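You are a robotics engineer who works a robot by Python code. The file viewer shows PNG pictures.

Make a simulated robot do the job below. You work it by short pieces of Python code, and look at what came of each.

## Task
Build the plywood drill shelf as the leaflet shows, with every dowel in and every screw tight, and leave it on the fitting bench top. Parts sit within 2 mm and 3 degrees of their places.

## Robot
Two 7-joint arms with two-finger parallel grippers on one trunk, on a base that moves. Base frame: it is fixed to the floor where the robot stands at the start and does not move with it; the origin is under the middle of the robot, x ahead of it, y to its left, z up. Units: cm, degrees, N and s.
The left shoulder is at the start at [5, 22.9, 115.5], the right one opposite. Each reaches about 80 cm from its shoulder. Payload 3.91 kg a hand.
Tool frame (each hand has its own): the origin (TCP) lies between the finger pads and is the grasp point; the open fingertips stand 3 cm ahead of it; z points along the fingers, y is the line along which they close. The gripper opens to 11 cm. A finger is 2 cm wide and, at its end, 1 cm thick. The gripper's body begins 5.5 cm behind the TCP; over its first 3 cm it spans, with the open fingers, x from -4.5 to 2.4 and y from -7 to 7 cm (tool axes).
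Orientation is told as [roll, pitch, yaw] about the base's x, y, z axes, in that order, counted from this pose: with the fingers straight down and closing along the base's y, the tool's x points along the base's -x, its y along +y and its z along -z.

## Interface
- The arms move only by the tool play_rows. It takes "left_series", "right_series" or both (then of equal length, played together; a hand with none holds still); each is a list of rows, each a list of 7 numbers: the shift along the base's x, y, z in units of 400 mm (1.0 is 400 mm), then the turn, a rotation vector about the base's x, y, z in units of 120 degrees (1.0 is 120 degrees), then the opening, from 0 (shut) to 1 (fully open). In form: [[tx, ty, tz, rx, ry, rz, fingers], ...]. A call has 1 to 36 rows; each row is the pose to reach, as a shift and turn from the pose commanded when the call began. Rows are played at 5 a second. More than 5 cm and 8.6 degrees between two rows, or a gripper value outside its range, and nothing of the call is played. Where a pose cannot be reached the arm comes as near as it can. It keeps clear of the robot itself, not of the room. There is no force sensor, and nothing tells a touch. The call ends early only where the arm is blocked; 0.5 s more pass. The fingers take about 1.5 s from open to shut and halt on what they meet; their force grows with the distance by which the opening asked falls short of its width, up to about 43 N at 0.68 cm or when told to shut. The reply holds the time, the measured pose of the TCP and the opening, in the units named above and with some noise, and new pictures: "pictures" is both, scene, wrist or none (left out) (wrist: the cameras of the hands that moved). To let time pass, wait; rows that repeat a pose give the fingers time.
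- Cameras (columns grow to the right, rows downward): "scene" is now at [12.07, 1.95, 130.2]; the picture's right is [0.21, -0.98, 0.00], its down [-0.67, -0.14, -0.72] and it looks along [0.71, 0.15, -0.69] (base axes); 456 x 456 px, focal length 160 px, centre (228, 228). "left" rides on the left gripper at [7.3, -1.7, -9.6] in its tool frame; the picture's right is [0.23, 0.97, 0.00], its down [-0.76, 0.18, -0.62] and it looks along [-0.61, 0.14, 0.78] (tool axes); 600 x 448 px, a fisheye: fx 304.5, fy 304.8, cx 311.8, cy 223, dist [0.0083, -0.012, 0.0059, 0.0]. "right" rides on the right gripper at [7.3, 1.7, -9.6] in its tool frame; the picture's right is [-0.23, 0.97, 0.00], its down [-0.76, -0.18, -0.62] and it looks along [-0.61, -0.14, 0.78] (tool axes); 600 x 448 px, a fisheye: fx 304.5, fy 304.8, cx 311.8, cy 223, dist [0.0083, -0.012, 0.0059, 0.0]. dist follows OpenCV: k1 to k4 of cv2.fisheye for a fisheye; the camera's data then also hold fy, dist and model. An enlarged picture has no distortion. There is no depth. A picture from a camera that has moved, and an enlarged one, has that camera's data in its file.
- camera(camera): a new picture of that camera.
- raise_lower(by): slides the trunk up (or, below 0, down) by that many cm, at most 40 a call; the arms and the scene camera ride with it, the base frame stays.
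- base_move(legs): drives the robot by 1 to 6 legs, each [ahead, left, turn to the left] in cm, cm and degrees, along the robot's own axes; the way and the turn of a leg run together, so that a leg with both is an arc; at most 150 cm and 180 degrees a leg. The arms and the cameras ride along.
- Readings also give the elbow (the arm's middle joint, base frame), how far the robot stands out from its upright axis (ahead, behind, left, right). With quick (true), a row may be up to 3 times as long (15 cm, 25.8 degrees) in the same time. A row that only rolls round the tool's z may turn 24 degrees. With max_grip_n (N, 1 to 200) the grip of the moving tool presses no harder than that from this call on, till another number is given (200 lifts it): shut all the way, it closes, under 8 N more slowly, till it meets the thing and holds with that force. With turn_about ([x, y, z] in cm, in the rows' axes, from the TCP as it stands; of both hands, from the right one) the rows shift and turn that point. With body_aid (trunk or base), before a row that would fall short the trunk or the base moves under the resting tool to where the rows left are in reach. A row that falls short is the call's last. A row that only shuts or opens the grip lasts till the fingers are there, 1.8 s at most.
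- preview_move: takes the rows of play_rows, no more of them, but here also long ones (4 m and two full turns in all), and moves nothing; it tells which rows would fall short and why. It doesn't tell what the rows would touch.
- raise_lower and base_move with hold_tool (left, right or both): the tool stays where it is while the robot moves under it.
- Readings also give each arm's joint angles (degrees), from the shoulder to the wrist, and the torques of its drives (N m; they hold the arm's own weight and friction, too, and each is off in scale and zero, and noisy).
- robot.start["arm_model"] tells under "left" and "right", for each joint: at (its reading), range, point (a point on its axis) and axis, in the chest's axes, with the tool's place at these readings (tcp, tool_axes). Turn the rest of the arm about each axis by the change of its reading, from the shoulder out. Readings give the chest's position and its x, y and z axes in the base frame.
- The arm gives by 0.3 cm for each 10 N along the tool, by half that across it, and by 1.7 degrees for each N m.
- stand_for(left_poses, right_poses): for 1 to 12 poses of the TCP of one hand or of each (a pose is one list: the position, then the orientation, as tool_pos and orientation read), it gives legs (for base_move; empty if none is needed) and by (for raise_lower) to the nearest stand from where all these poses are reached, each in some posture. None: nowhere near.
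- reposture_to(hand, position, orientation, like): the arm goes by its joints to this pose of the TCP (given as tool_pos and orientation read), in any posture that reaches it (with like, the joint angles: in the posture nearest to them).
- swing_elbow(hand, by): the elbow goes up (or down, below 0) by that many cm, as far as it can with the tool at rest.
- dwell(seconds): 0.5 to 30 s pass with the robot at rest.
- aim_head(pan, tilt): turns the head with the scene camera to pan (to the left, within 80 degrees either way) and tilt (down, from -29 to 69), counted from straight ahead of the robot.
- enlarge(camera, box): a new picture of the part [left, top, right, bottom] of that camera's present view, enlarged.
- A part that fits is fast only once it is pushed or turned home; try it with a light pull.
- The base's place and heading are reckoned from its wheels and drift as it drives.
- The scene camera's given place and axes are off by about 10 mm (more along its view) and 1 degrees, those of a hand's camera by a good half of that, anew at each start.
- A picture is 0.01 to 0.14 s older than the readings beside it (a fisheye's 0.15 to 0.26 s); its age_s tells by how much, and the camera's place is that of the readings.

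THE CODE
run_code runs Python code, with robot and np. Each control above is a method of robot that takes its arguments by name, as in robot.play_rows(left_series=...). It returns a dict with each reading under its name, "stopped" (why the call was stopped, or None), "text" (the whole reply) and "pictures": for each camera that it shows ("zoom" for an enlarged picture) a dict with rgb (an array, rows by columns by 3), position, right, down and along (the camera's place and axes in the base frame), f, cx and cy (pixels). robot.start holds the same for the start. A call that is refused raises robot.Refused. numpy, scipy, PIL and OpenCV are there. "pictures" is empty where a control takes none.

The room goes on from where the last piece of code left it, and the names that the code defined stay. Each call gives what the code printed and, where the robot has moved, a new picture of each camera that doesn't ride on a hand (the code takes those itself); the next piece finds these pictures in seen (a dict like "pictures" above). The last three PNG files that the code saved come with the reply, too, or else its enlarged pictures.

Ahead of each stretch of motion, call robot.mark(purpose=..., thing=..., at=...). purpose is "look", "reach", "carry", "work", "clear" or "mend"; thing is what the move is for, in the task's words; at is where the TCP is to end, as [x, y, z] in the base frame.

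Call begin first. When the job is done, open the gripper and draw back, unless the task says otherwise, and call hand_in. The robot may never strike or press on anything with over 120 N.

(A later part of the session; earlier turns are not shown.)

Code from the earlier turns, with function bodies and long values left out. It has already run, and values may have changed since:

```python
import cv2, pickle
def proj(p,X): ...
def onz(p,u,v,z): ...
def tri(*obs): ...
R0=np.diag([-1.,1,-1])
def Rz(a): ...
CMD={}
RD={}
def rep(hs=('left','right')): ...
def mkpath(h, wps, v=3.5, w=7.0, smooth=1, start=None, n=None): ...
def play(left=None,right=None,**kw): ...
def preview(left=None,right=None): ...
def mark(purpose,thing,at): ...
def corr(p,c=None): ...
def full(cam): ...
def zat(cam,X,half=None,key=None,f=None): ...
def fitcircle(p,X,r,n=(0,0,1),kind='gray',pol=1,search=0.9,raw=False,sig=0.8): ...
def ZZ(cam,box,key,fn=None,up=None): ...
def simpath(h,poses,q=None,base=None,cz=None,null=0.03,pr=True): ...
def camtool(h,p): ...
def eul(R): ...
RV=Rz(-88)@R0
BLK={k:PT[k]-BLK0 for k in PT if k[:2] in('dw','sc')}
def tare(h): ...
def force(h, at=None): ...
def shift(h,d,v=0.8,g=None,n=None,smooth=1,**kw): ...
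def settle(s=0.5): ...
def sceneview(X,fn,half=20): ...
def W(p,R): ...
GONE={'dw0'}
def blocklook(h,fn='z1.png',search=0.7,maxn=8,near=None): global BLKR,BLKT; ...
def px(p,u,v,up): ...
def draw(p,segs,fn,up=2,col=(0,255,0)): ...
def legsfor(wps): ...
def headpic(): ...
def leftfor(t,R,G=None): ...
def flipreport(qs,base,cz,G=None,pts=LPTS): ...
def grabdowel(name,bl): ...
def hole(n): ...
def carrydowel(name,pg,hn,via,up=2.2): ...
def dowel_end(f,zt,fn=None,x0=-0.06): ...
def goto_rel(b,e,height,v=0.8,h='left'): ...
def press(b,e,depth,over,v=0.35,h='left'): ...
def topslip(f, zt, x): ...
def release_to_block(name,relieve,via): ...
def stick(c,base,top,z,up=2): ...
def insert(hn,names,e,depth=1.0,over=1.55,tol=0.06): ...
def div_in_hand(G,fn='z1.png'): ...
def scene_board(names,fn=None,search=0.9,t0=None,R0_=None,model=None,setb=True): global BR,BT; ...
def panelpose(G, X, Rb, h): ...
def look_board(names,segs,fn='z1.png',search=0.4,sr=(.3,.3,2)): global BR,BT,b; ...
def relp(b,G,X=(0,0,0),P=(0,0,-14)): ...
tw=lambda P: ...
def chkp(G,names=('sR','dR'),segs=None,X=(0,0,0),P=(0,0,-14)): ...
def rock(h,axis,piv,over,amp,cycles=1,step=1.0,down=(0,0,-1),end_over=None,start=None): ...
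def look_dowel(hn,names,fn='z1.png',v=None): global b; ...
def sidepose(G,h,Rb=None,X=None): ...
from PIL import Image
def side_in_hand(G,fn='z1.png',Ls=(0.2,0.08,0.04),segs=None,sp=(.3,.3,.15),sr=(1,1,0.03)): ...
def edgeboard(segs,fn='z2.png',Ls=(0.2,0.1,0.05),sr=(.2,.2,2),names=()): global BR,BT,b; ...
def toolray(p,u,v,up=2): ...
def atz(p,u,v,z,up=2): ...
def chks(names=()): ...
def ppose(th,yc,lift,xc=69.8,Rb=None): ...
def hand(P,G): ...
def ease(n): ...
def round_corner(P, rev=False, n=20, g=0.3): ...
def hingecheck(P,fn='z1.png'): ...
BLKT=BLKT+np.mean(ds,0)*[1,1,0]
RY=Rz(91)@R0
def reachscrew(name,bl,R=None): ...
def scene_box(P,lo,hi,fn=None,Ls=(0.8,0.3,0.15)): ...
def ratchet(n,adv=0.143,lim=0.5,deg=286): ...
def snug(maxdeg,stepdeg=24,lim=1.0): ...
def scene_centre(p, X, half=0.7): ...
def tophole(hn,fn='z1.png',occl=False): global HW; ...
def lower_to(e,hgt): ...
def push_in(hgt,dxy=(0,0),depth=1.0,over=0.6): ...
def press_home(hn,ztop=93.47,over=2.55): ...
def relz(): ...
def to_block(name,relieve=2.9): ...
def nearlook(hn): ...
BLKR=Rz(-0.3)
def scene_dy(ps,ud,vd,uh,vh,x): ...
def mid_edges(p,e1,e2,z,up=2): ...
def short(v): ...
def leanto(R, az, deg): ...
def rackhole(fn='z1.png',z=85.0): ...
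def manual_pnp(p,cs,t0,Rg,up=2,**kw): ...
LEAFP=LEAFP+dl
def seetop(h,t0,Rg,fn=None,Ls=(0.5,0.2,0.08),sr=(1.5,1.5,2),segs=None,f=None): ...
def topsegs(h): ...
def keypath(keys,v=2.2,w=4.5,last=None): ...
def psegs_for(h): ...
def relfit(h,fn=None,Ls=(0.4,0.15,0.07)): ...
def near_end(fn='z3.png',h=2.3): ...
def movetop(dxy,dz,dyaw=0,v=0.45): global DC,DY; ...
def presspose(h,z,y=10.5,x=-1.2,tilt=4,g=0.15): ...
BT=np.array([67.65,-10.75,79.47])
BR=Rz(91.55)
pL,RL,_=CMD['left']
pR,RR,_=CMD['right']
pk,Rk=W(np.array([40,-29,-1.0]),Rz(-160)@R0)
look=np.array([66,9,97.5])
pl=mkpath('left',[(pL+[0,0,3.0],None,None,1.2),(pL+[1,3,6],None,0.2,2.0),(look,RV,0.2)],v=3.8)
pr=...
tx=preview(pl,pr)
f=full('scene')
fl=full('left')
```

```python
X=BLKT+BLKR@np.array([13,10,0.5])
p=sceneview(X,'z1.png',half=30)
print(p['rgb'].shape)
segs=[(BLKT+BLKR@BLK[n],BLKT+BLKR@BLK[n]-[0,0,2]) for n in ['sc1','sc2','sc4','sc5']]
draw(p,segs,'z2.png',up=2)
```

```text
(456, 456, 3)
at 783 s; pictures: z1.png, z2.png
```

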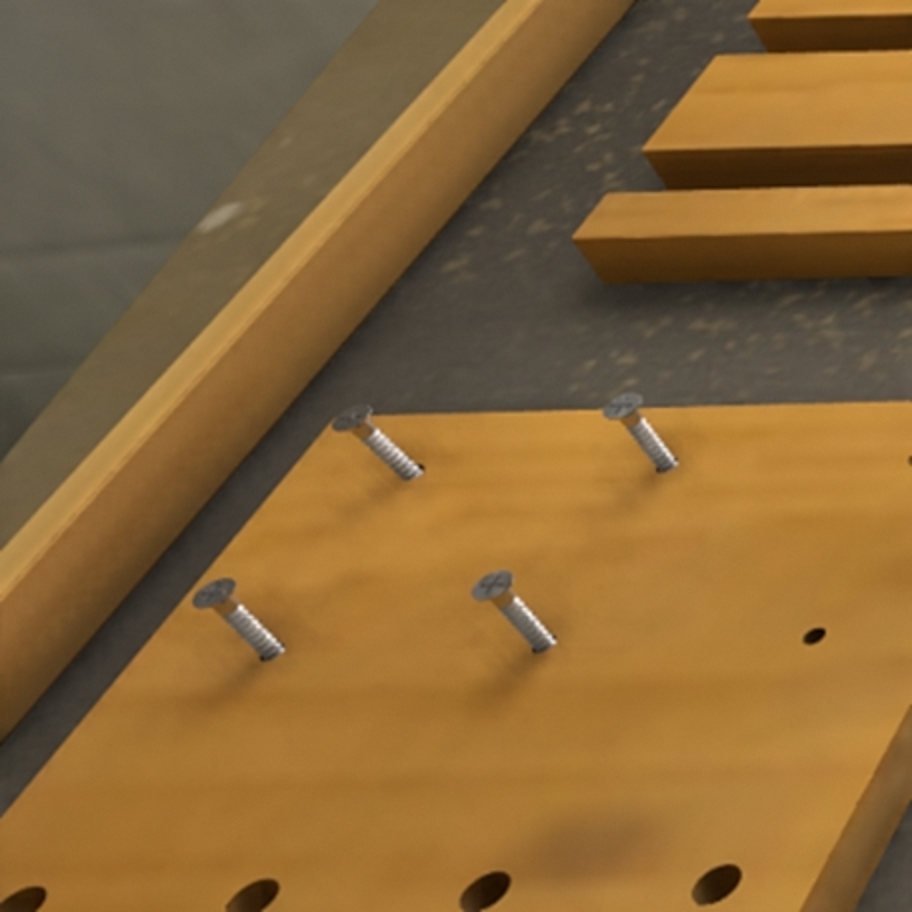

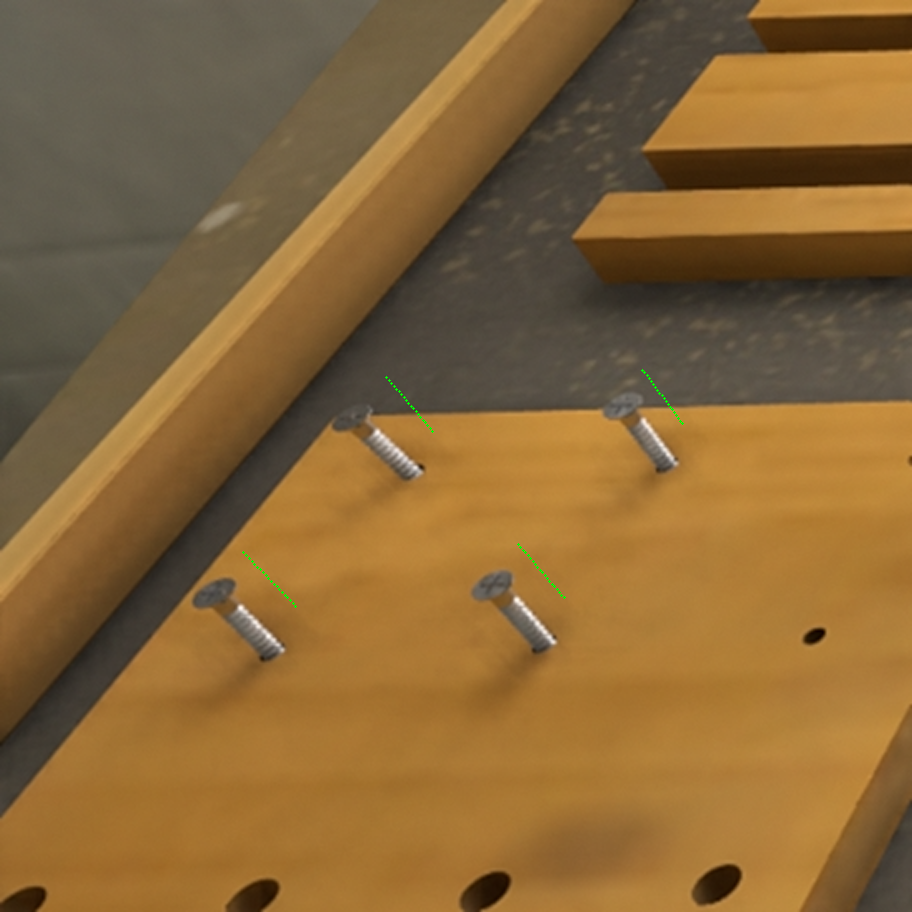

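```python
d=[]
for n,(u,v) in dict(sc5=(352,417),sc4=(623,406),sc2=(214,593),sc1=(492,585)).items():
    X=onz(*px(p,u,v,2),82.62); d.append(X-(BLKT+BLKR@BLK[n])); print(n,X.round(2),d[-1].round(2))
BLKT=BLKT+np.mean(d,0)
X=BLKT+BLKR@BLK['sc5']; hv=X+[0,0,7.5]
pl=mkpath('left',[(np.array([66.5,25,96.]),RV,0.22),(hv+[0,-5,1.5],RV,0.22),(hv,RV,0.22,2.5)],v=4.5,smooth=1)
print(len(pl),preview(left=pl)); o=simpath('left',pl[::3]+[pl[-1]])
```

```text
sc5 [67.82 52.57 82.62] [-1.2  0.  -0. ]
sc4 [68.13 46.39 82.62] [-1.1 -0.2 -0. ]
sc2 [62.95 52.27 82.62] [-1.07 -0.12 -0.  ]
sc1 [63.14 46.29 82.62] [-1.08 -0.11 -0.  ]
12 every row is in reach
left [66.1 11.2 97.3] [ 91.  16. -85.  85.  90. -95. -27.] e 0.00 0.0 elbow [ 50.  36. 114.]
left [66.5 24.3 96. ] [ 89.  35. -86.  91.  90. -94. -41.] e 0.00 0.0 elbow [ 45.  45. 113.]
left [67.3 37.3 93.6] [ 86.  47. -84.  84.  87. -92. -60.] e 0.00 0.0 elbow [ 40.  50. 112.]
left [67.9 49.  91.2] [ 81.  51. -81.  68.  84. -90. -80.] e 0.00 0.0 elbow [ 38.  51. 110.]
left [67.9 52.5 90.1] [ 79.  51. -77.  61.  82. -90. -87.] e 0.00 0.0 elbow [ 38.  51. 109.]
at 783 s; pictures: scene
```

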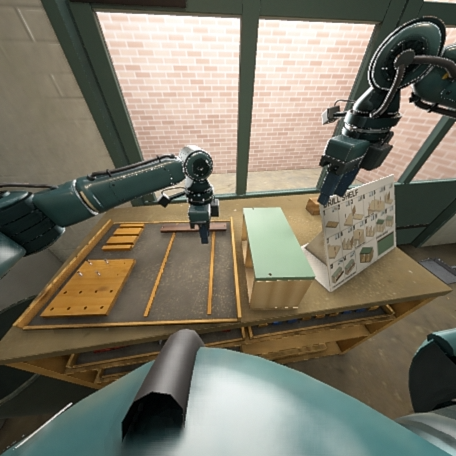

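```python
mark('reach','screw',X+[0,0,2.3]); play(left=pl); settle(); rep(('left',))
bl=blocklook('left',search=0.7); print({n:(bl['Rt'].T@(bl['pos'][n]-bl['T'])).round(2) for n in bl['pos']})
Image.fromarray(bl['f']['rgb']).save('z2.png')
```

```text
t 786.3 stopped None base [19.24, 1.87, 8.6] chest z 113.2
left [67.79 52.55 89.95] [-0.1, 0.0, -88.2] w 2.35 err [-0.12  0.08 -0.17] [-0.   0.1 -0.2] 
    q [80.4, 50.3, -80.5, 60.6, 83.7, -88.8, -87.1] elbow [37.62, 51.07, 109.99]
block [52.506 38.669 82.045] [-0.117 -0.016  0.169] res 0.074 ['sc5', 'sc2', 'sc4', 'sc1']
{'sc5': array([ 0.01, -0.08,  7.4 ]), 'sc2': array([-0.17, -4.95,  7.41]), 'sc4': array([-6.15,  0.06,  7.39]), 'sc1': array([-6.16, -4.95,  7.4 ])}
at 786 s; pictures: scene, z1.png, z2.png
```

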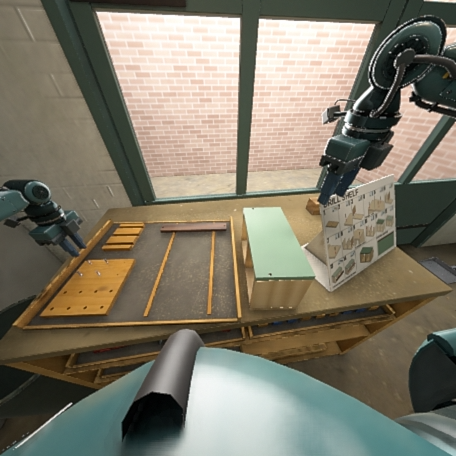

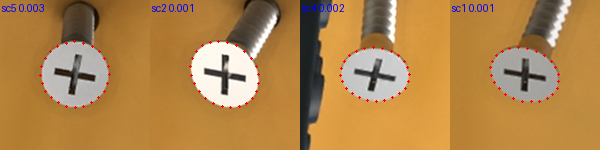

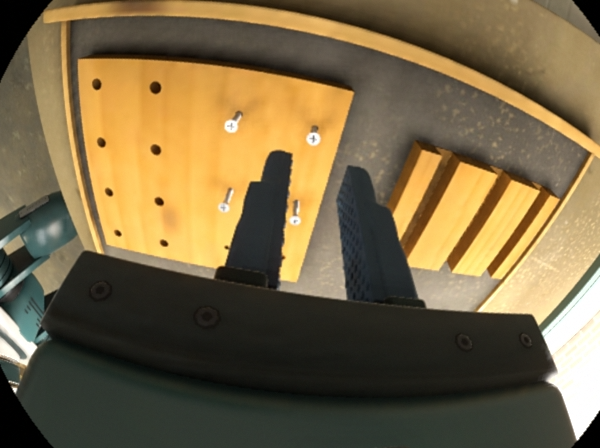

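```python
pg=reachscrew('sc5',bl,RV); rep(('left',))
```

```text
head before closing [-0.05  0.04  2.3 ] r 0.394 res 0.007 z head 2.46
t 788.4 stopped None base [19.24, 1.87, 8.6] chest z 113.2
left [67.62 52.55 85.08] [-0.1, 0.0, -88.2] w 1.76 err [-0.21  0.07  0.06] [-0.   0.1 -0.2] 
    q [75.0, 49.1, -80.5, 58.3, 82.7, -83.3, -88.1] elbow [38.49, 50.59, 108.01]
at 788 s; pictures: scene, z1.png
```

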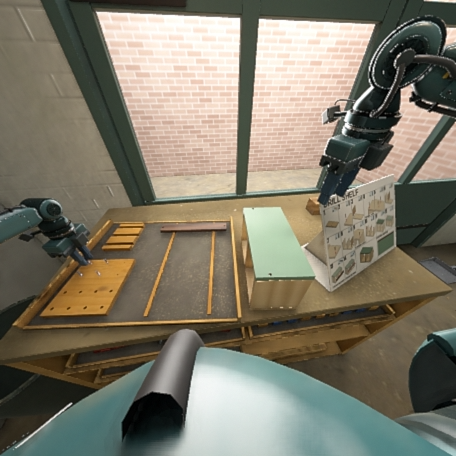

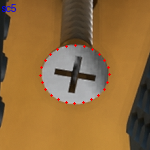

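```python
H=hole('TsL')+[0,0,1.5]; p0=CMD['left'][0]
st=[p0+[0,0,1.8],RV,0]
pl=mkpath('left',[(p0+[0,-1,6],RV,0,2.0),(np.array([60,25,98.]),RV,0),(H+[0.5,6,9.3],RV,0),(H+[0,0,7.6],RV,0,2.0)],v=4.5,smooth=1,start=st)
print(len(pl),preview(left=pl)); o=simpath('left',pl[::4]+[pl[-1]])
print([j['range'] for j in robot.start['arm_model']['left']['joints']] if 'joints' in robot.start['arm_model']['left'] else robot.start['arm_model']['left'].keys())
```

```text
19 every row is in reach
left [67.8 52.2 87.8] [ 76.  50. -77.  61.  81. -88. -87.] e 0.00 0.0 elbow [ 38.  51. 108.]
left [65.  41.8 93.6] [ 80.  54. -77.  86.  84. -95. -65.] e 0.00 0.0 elbow [ 37.  52. 110.]
left [60.1 25.2 97.9] [ 88.  43. -81. 107.  91. -98. -33.] e 0.00 0.0 elbow [ 41.  48. 113.]
left [ 56.1   8.3 101.9] [ 99.  18. -85. 106. 100. -95.  -8.] e 0.00 0.0 elbow [ 49.  37. 118.]
left [ 53.5  -4.8 103.4] [104.  -5. -86.  92. 104. -93.   1.] e 0.00 0.0 elbow [ 51.  25. 121.]
left [ 53.3  -7.6 102.6] [103. -10. -87.  87. 103. -91.   1.] e 0.00 0.0 elbow [ 51.  22. 120.]
dict_keys(['at', 'range', 'point', 'axis', 'slides', 'tcp', 'tool_axes'])
at 788 s; pictures: scene
```

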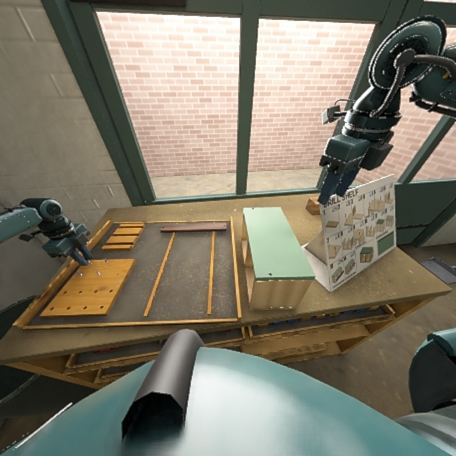

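```python
play(left=[[p0,RV,0]]*4)
mark('carry','screw',H+[0,0,5.5])
shift('left',[0,0,1.8],v=0.6); settle(); rep(('left',))
def heldlook(fn='z1.png'):
    f=full('left'); T,Rt=camtool('left',f); u,v=proj(corr(f),T+Rt@[0,0,4.2])[0]
    return ZZ('left',[u-50,v-50,u+50,v+50],'l1',fn,1.5)
a=heldlook(); c=sceneview(p0+[0,0,-2.5],'z2.png',half=14)
```

```text
t 791.4 stopped None base [19.24, 1.87, 8.6] chest z 113.2
left [67.64 52.65 86.79] [-0.1, 0.0, -88.2] w 0.63 err [-0.19  0.17 -0.03] [-0.   0.1 -0.2] 
    q [76.6, 49.6, -79.9, 59.3, 82.7, -85.5, -87.7] elbow [37.64, 50.93, 108.76]
at 791 s; pictures: scene, z1.png, z2.png
```

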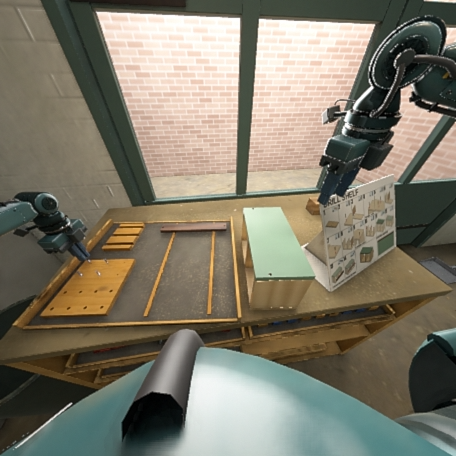

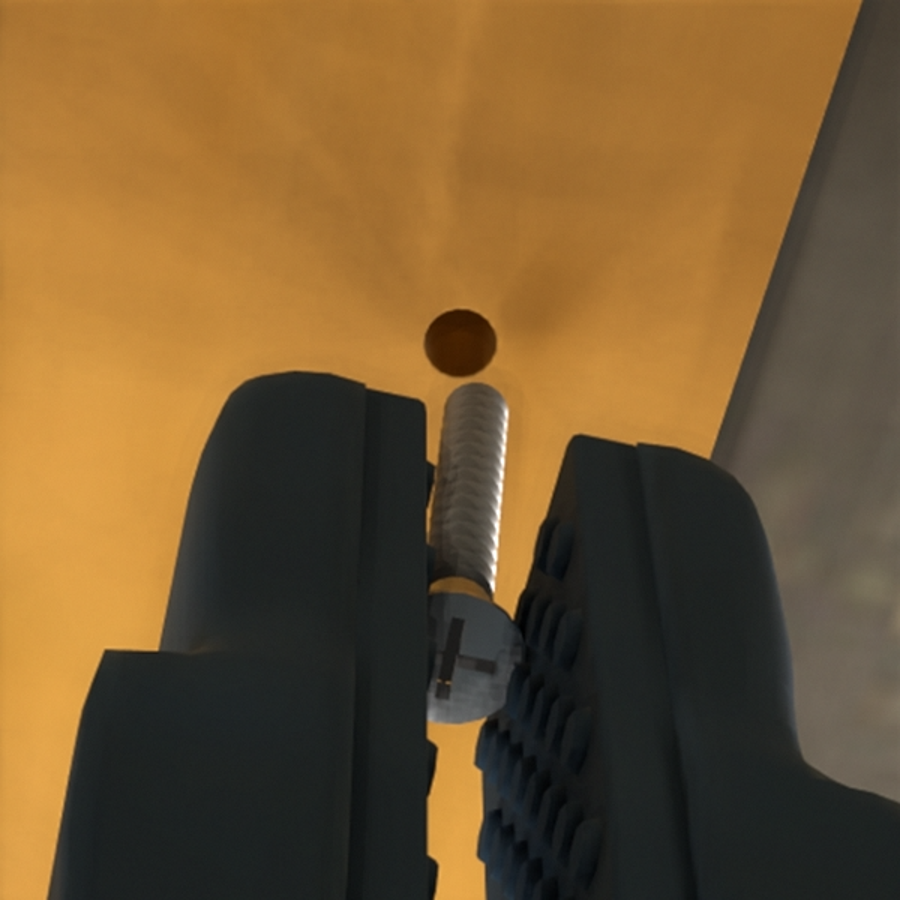

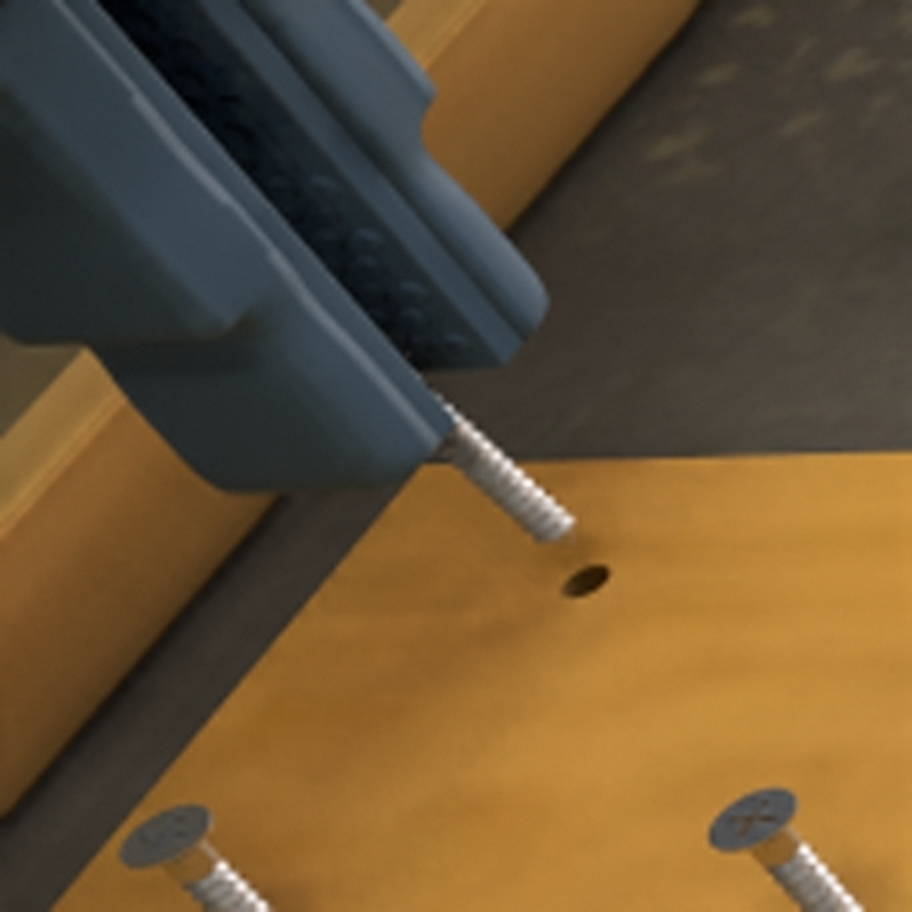

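```python
pl=mkpath('left',[(p0+[0,-1,6],RV,0,2.0),(np.array([60,25,98.]),RV,0),(H+[0.5,6,9.3],RV,0),(H+[0,0,7.5],RV,0,2.0)],v=4.5,smooth=1)
play(left=pl); settle(); rep(('left',))
a=heldlook(); c=sceneview(H+[0,0,1.2],'z2.png',half=14)
```

```text
t 796.0 stopped None base [19.24, 1.87, 8.6] chest z 113.36
left [ 53.26  -7.62 102.43] [-0.1, 0.0, -88.2] w 0.63 err [-0.05  0.02 -0.04] [-0.   0.1 -0.2] 
    q [97.7, -11.3, -82.1, 85.8, 97.2, -96.8, 1.1] elbow [50.75, 21.98, 117.58]
at 796 s; pictures: scene, z1.png, z2.png
```

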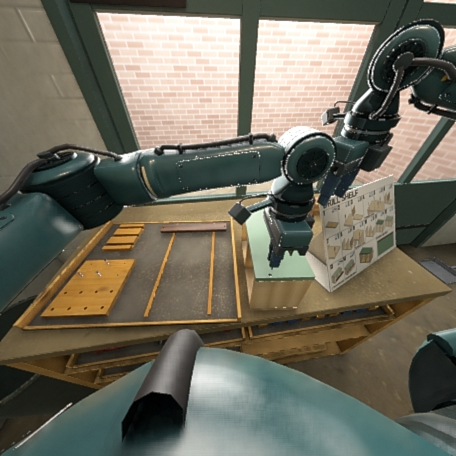

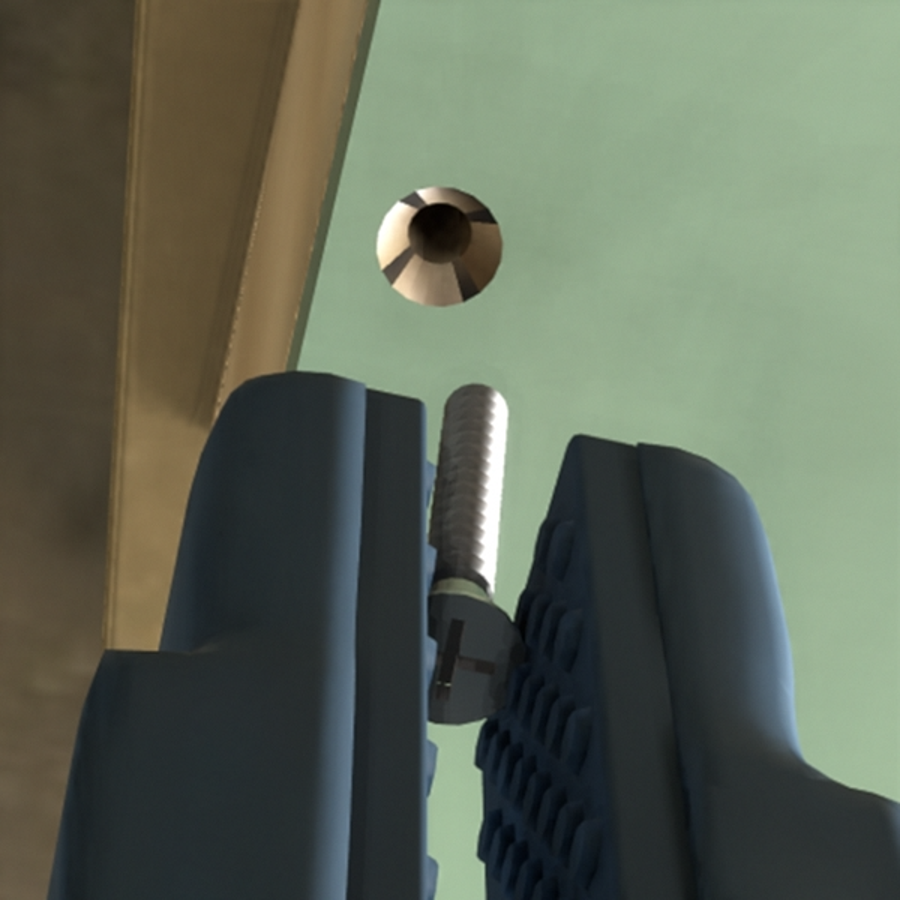

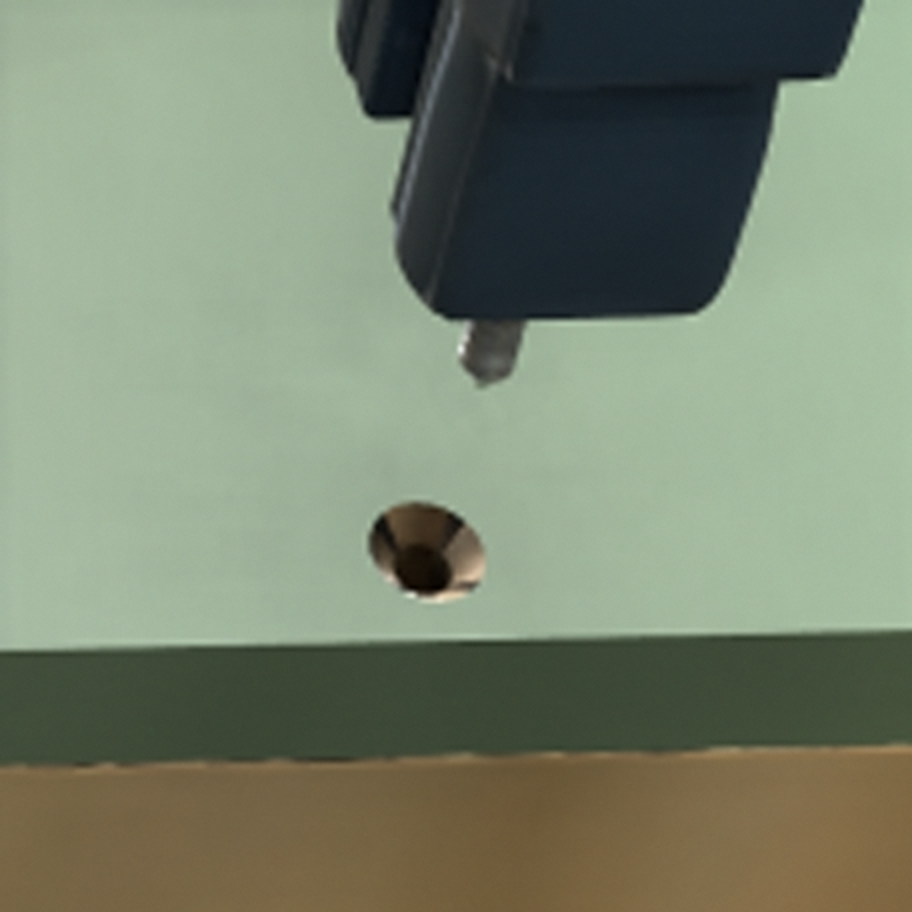

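```python
Hh,e1=tri(px(a,439.5,246,1.5),px(c,427.5,552,2)); Tp,e2=tri(px(a,478,408,1.5),px(c,484,380,2))
f=full('left'); T,Rt=camtool('left',f)
print(Hh.round(2),e1,Tp.round(2),e2,'d',(Hh-Tp).round(2),'tip in tool',(Rt.T@(Tp-T)).round(2),a['rgb'].shape)
print(onz(*px(a,439.5,246,1.5),95.0).round(2))
```

```text
[53.28 -7.6  95.11] [0.047, 0.047] [53.58 -7.82 96.81] [0.08, 0.08] d [-0.3   0.22 -1.7 ] tip in tool [-0.17  0.21  5.59] (600, 600, 3)
[53.3  -7.69 95.  ]
at 796 s; pictures: none, as the robot has not moved
```

```python
Tp,e2=tri(px(a,477,411,1.5),px(c,488,358,2)); print(Tp.round(2),e2,(Rt.T@(Tp-T)).round(2))
for zt in (5.4,5.6,5.8):
    X=onz(*px(a,477,411,1.5),T[2]-zt); Y=onz(*px(c,488,358,2),T[2]-zt); print(zt,X.round(2),Y.round(2),(Rt.T@(X-T)).round(2))
print('head',(Rt.T@(onz(*px(a,463,659,1.5),T[2]-2.46)-T)).round(2),T)
for z in (94.9,95,95.1,95.2): print(onz(*px(a,439.5,246,1.5),z).round(2),onz(*px(c,427.5,552,2),z).round(2))
ft=fitcircle(a,Hh,0.42,kind='sat',search=0.2); print(ft['r'],ft['res'])
```

```text
[53.55 -7.76 97.08] [0.038, 0.038] [-0.11  0.19  5.33]
5.4 [53.57 -7.83 97.01] [53.58 -7.74 97.01] [-0.19  0.21  5.4 ]
5.6 [53.6  -7.93 96.81] [53.73 -7.81 96.81] [-0.29  0.24  5.6 ]
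5.8 [53.63 -8.02 96.61] [53.87 -7.87 96.61] [-0.38  0.26  5.8 ]
head [-0.16  0.08  2.46] [ 53.371  -7.647 102.407]
[53.31 -7.74 94.9 ] [53.4  -7.61 94.9 ]
[53.3  -7.69 95.  ] [53.34 -7.58 95.  ]
[53.29 -7.65 95.1 ] [53.27 -7.55 95.1 ]
[53.28 -7.61 95.2 ] [53.2  -7.52 95.2 ]
0.37239554879594977 0.03707732061655369
at 796 s; pictures: none, as the robot has not moved
```

```python
tare('left'); shift('left',[-0.28,0.2,-1.25],v=0.6); settle(); rep(('left',))
a=heldlook(); c=sceneview(H+[0,0,0.8],'z2.png',half=14)
```

```text
t 797.6 stopped None base [19.24, 1.87, 8.6] chest z 113.36
left [ 53.02  -7.37 101.21] [-0.1, 0.0, -88.2] w 0.63 err [-0.01  0.07 -0.01] [-0.   0.1 -0.2] 
    q [96.4, -10.6, -83.2, 87.8, 96.2, -95.8, 2.1] elbow [51.18, 22.42, 117.12]
at 798 s; pictures: scene, z1.png, z2.png
```

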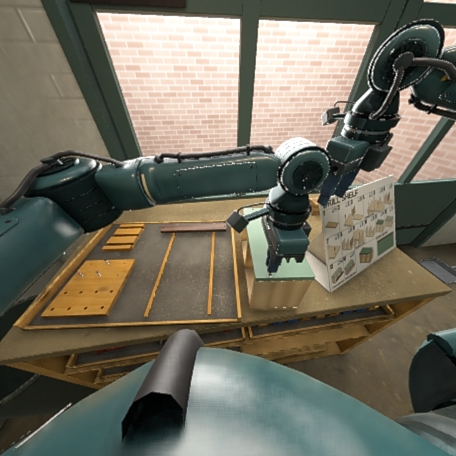

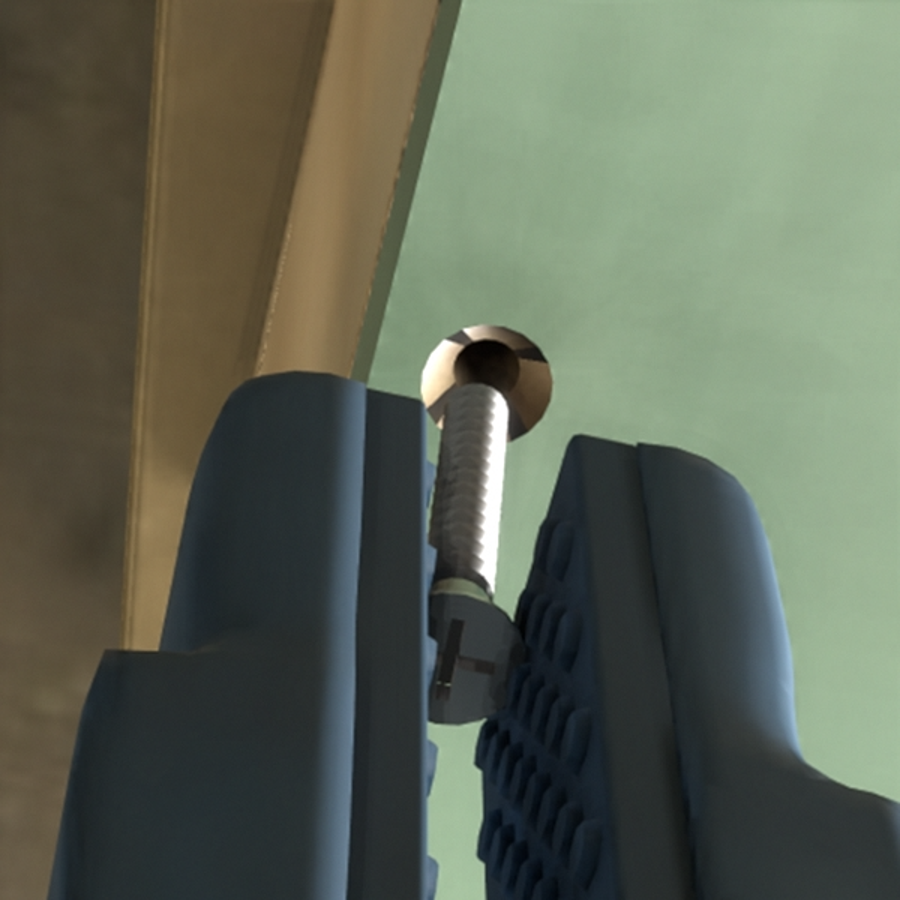

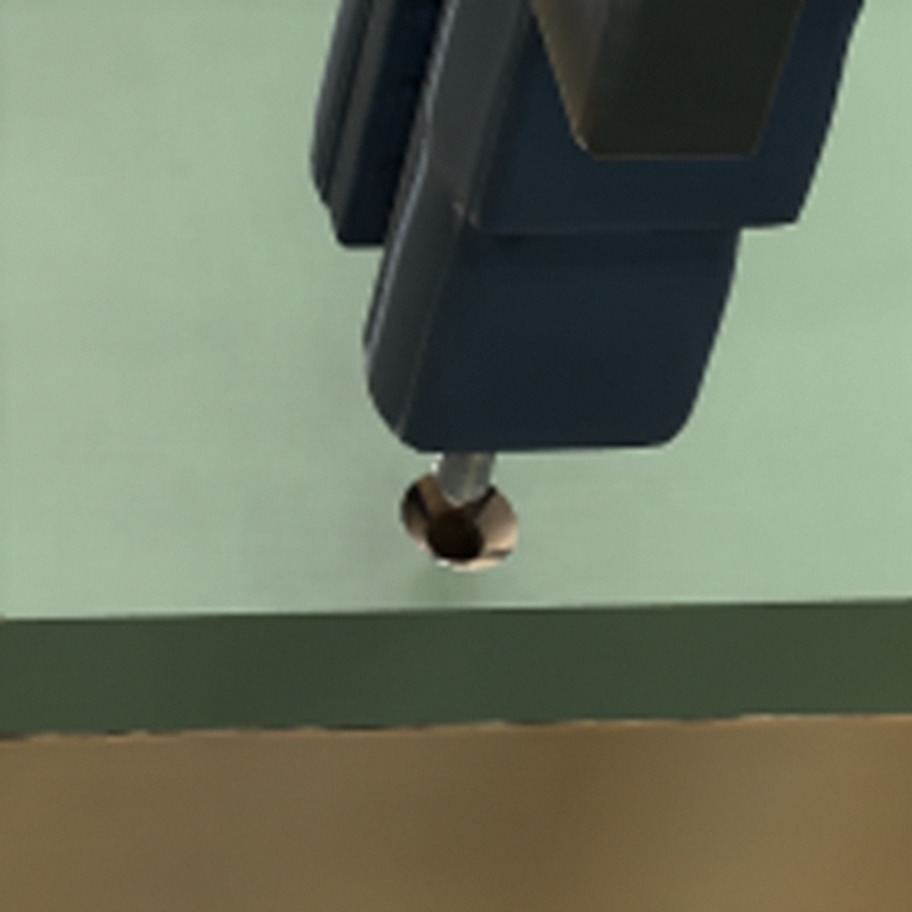

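```python
Hh,e1=tri(px(a,486.5,383,1.5),px(c,460,521,2)); Tp,e2=tri(px(a,477,411,1.5),px(c,463,484,2))
f=full('left'); T,Rt=camtool('left',f)
print(Hh.round(2),e1,Tp.round(2),e2,'d',(Hh-Tp).round(2),'tip in tool',(Rt.T@(Tp-T)).round(2))
```

```text
[53.31 -7.63 95.06] [0.048, 0.048] [53.21 -7.53 95.67] [0.053, 0.053] d [ 0.1  -0.09 -0.61] tip in tool [-0.16  0.2   5.45]
at 798 s; pictures: none, as the robot has not moved
```

```python
tare('left'); p1=CMD['left'][0]
play(left=mkpath('left',[(p1+[0.13,-0.08,-0.45],None,0,0.35),(p1+[0.17,-0.08,-2.0],None,0,0.5)],smooth=0)); settle(); rep(('left',)); print(force('left').round(1))
a=heldlook(); c=sceneview(H+[0,0,0.8],'z2.png',half=14)
```

```text
t 799.4 stopped None base [19.24, 1.87, 8.6] chest z 113.36
left [53.02 -7.39 99.14] [0.0, 0.0, -88.2] w 0.63 err [-0.18  0.13 -0.08] [ 0.   0.  -0.2] 
    q [94.5, -10.7, -85.1, 87.9, 94.3, -94.2, 2.0] elbow [51.38, 22.65, 115.76]
[-0.7  0.5 -1. ]
at 799 s; pictures: scene, z1.png, z2.png
```

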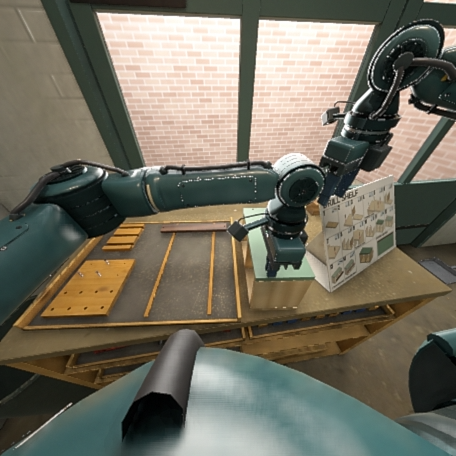

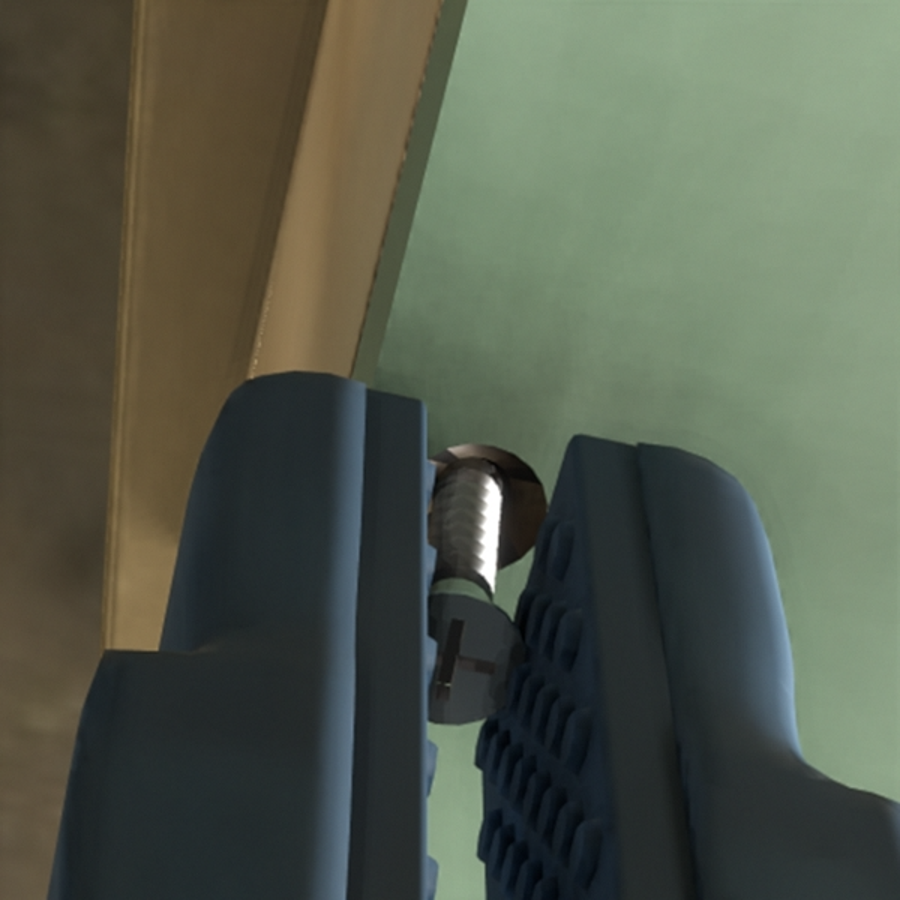

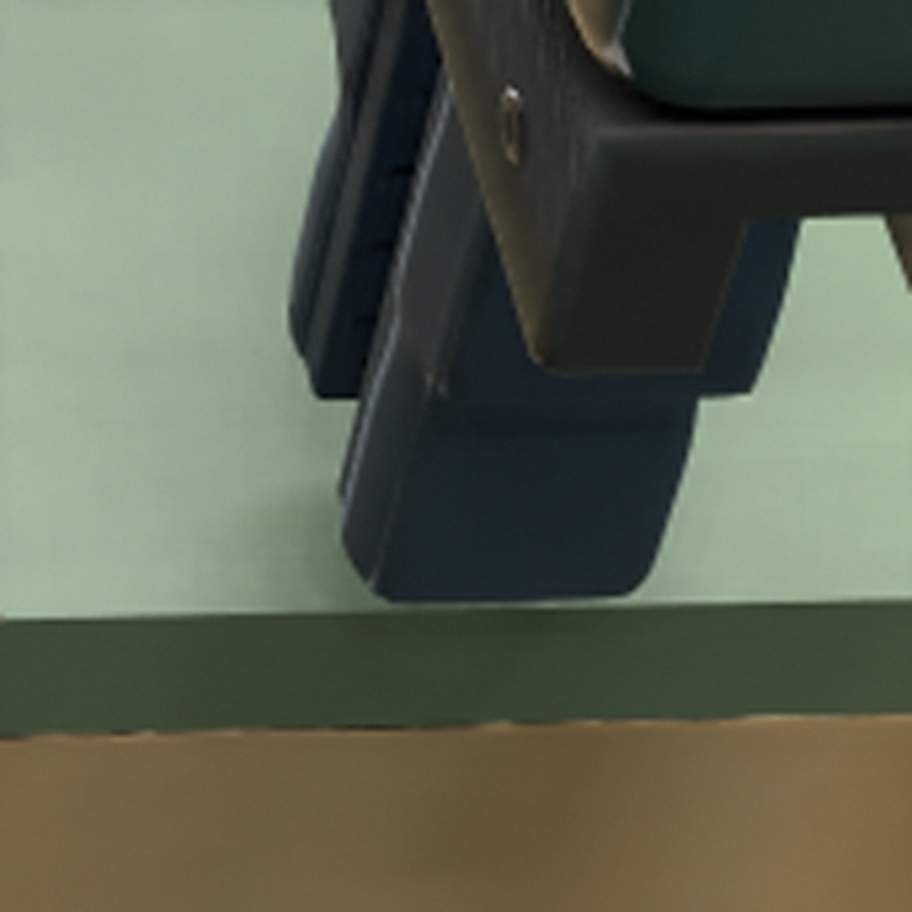

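```python
GONE.add('sc5')
def to_screw(name,R=RV,via=None,up=3.0):
    p0=CMD['left'][0]; X=BLKT+BLKR@BLK[name]; hv=X+[0,0,7.3]; Rc=CMD['left'][1]
    st=[p0,Rc,0.17]
    pl=[[p0,Rc,0.1],st]+mkpath('left',[(p0+[0,0,up],None,0.18,1.5),(p0+[0.5,5,up+1],R,0.2),(via if via is not None else np.array([(p0[0]+hv[0])/2,22,99.]),R,0.22),(hv+[-1,-5,1.5],R,0.22),(hv,R,0.22,2.5)],v=4.5,smooth=1,start=st)
    tx=preview(left=pl); print(len(pl),tx)
    if 'every row' not in tx: return None
    mark('clear','screw',p0+[0,0,up]); play(left=pl[:5])
    mark('reach','screw',X+[0,0,2.3]); play(left=pl[5:]); settle(); rep(('left',))
    bl=blocklook('left',search=0.5); print({n:(bl['Rt'].T@(bl['pos'][n]-bl['T'])).round(2) for n in bl['pos']}); return bl
bl=to_screw('sc4'); c=sceneview(H+[0,0,0.8],'z2.png',half=14)
```

```text
19 every row is in reach
t 805.4 stopped None base [19.24, 1.87, 8.6] chest z 113.04
left [68.02 46.46 89.74] [-0.1, -0.3, -88.3] w 2.45 err [-0.15  0.15 -0.15] [-0.3   0.09 -0.3 ] 
    q [82.7, 49.5, -85.8, 70.2, 86.3, -87.1, -76.5] elbow [38.38, 50.99, 110.58]
block [52.211 38.814 82.107] [ 0.001 -0.002 -0.403] res 0.001 ['sc2', 'sc4', 'sc1']
{'sc2': array([ 5.82, -4.93,  7.09]), 'sc4': array([-0.15,  0.1 ,  7.12]), 'sc1': array([-0.17, -4.91,  7.12])}
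at 805 s; pictures: scene, z1.png, z2.png
```

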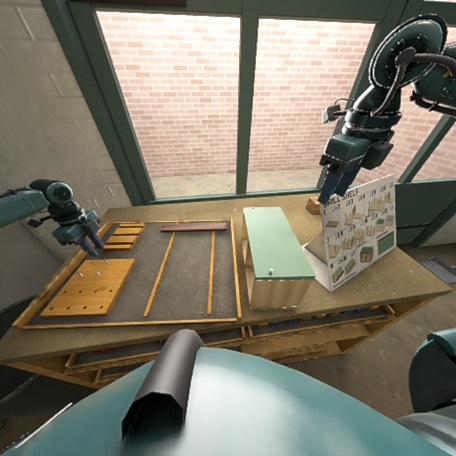

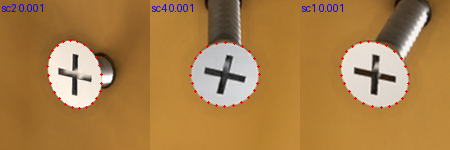

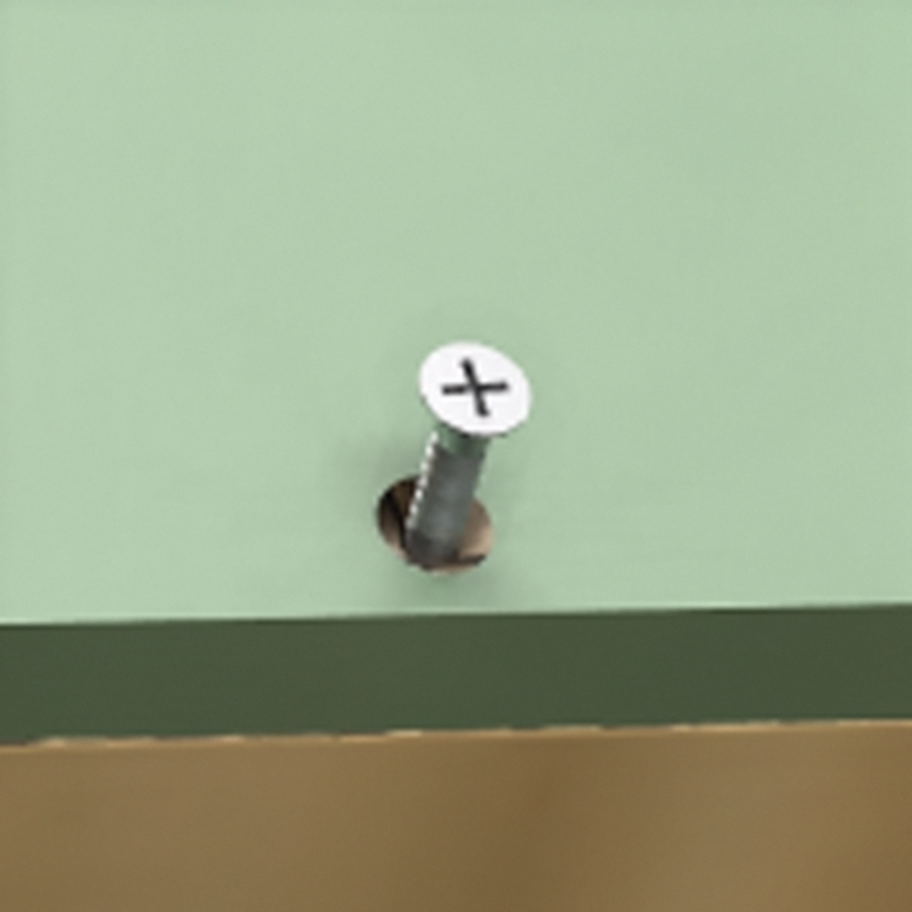

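```python
pg=reachscrew('sc4',bl,RV); rep(('left',))
S1=(22.3,-20,6.0); H=hole('TsR')+[0,0,1.53]
x,y,hd=RD['robot x, y, heading']
def asnow(P,R,S,dz=0):
    # the pose, at the present stand, that becomes (P,R) after a drive to S and a raise by dz
    x,y,hd=RD['robot x, y, heading']; M=Rz(hd-S[2]); return M@(np.array(P,float)-[S[0],S[1],0])+[x,y,-dz],M@R
Pn,Rn=asnow(H+[-1.5,1,11],RV,S1,6.3); print(Pn,eul(Rn))
o=simpath('left',[(Pn,Rn)]); o=simpath('left',[(H+[0,0,7.5],RV),(H+[0,0,4.1],RV)],q=o[-1][0],base=S1,cz=119.4)
print(legsfor([S1]))
```

```text
head before closing [ 0.09 -0.09  2.3 ] r 0.389 res 0.002 z head 2.30
t 807.4 stopped None base [19.24, 1.87, 8.6] chest z 113.04
left [68.1  46.21 85.04] [-0.1, -0.4, -88.4] w 1.8 err [-0.17  0.05 -0.03] [-0.4   0.09 -0.4 ] 
    q [77.6, 47.8, -86.1, 67.7, 84.7, -82.0, -77.1] elbow [38.94, 50.38, 108.32]
[76.539 18.621 99.7  ] [180.    0.   94.6]
left [76.5 18.6 99.7] [ 92.  10. -82.  53.  86. -98. -52.] e 0.00 0.0 elbow [ 51.  33. 115.]
left [ 81.8  -6.9 102.5] [ 88.   6. -81.  45.  82. -95. -55.] e 0.00 0.0 elbow [ 56.   8. 119.]
left [81.8 -6.9 99.1] [ 85.   6. -80.  45.  79. -93. -55.] e 0.00 0.0 elbow [ 56.   8. 117.]
([[0.25631599570724756, -22.083443885137374, -2.5999999999999996]], [(np.float64(19.416547972697337), np.float64(0.7799581234509263), 8.469999999999999), (np.float64(19.590622266514444), np.float64(-0.3104815216125876), 8.34), (np.float64(19.76222198531125), np.float64(-1.401313321572152), 8.209999999999999), (np.float64(19.931346245686882), np.float64(-2.4925316607905517), 8.08), (np.float64(20.0979941769842), np.float64(-3.5841309216406545), 7.949999999999999), (np.float64(20.262164921294296), np.float64(-4.6761054845343315), 7.819999999999999), (np.float64(20.42385763346089), np.float64(-5.768449727951387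), 7.6899999999999995), (np.float64(20.583071481084698), np.float64(-6.8611580284684965), 7.56), (np.float64(20.739805644527706), np.float64(-7.95422476078816), 7.43), (np.float64(20.894059316917396), np.float64(-9.04764429776766), 7.3), (np.float64(21.0458317041509), np.float64(-10.141411010448024), 7.17), (np.float64(21.195122024899078), np.float64(-11.235519268083014), 7.04), (np.float64(21.34192951061056), np.float64(-12.329963438168104), 6.91), (np.float64(21.48625340551568), np.float64(-13.42473788646948), 6.78), (np.float64(21.628092966630383), np.float64(-14.519836977053046), 6.65), (np.float64(21.767447463760046), np.float64(-15.615255072313438), 6.52), (np.float64(21.90431617950323), np.float64(-16.710986533003044), 6.39), (np.float64(22.03869840925538), np.float64(-17.807025718261038), 6.26), (np.float64(22.17059346121246), np.float64(-18.903366985642414), 6.13), (np.float64(22.300000656374486), np.float64(-20.000004691147048), 6.0)])
at 807 s; pictures: scene, z1.png
```

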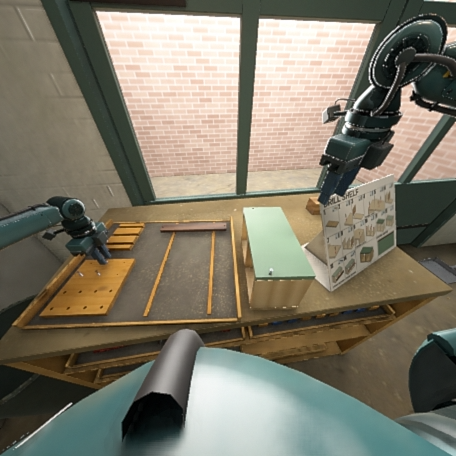

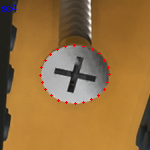

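```python
p0=CMD['left'][0]; play(left=[[p0,RV,0]]*4)
mark('carry','screw',H+[0,0,4.1])
shift('left',[0,0,1.8],v=0.6); settle(); rep(('left',)); GONE.add('sc4')
a=heldlook(); c=sceneview(p0+[0,0,-2.5],'z2.png',half=14)
```

```text
t 810.5 stopped None base [19.24, 1.87, 8.6] chest z 113.04
left [68.32 46.24 86.73] [-0.1, -0.4, -87.8] w 0.63 err [ 0.05  0.08 -0.14] [-0.4   0.09  0.2 ] 
    q [79.1, 48.2, -85.3, 68.4, 84.9, -84.2, -76.4] elbow [38.77, 50.32, 108.78]
at 811 s; pictures: scene, z1.png, z2.png
```

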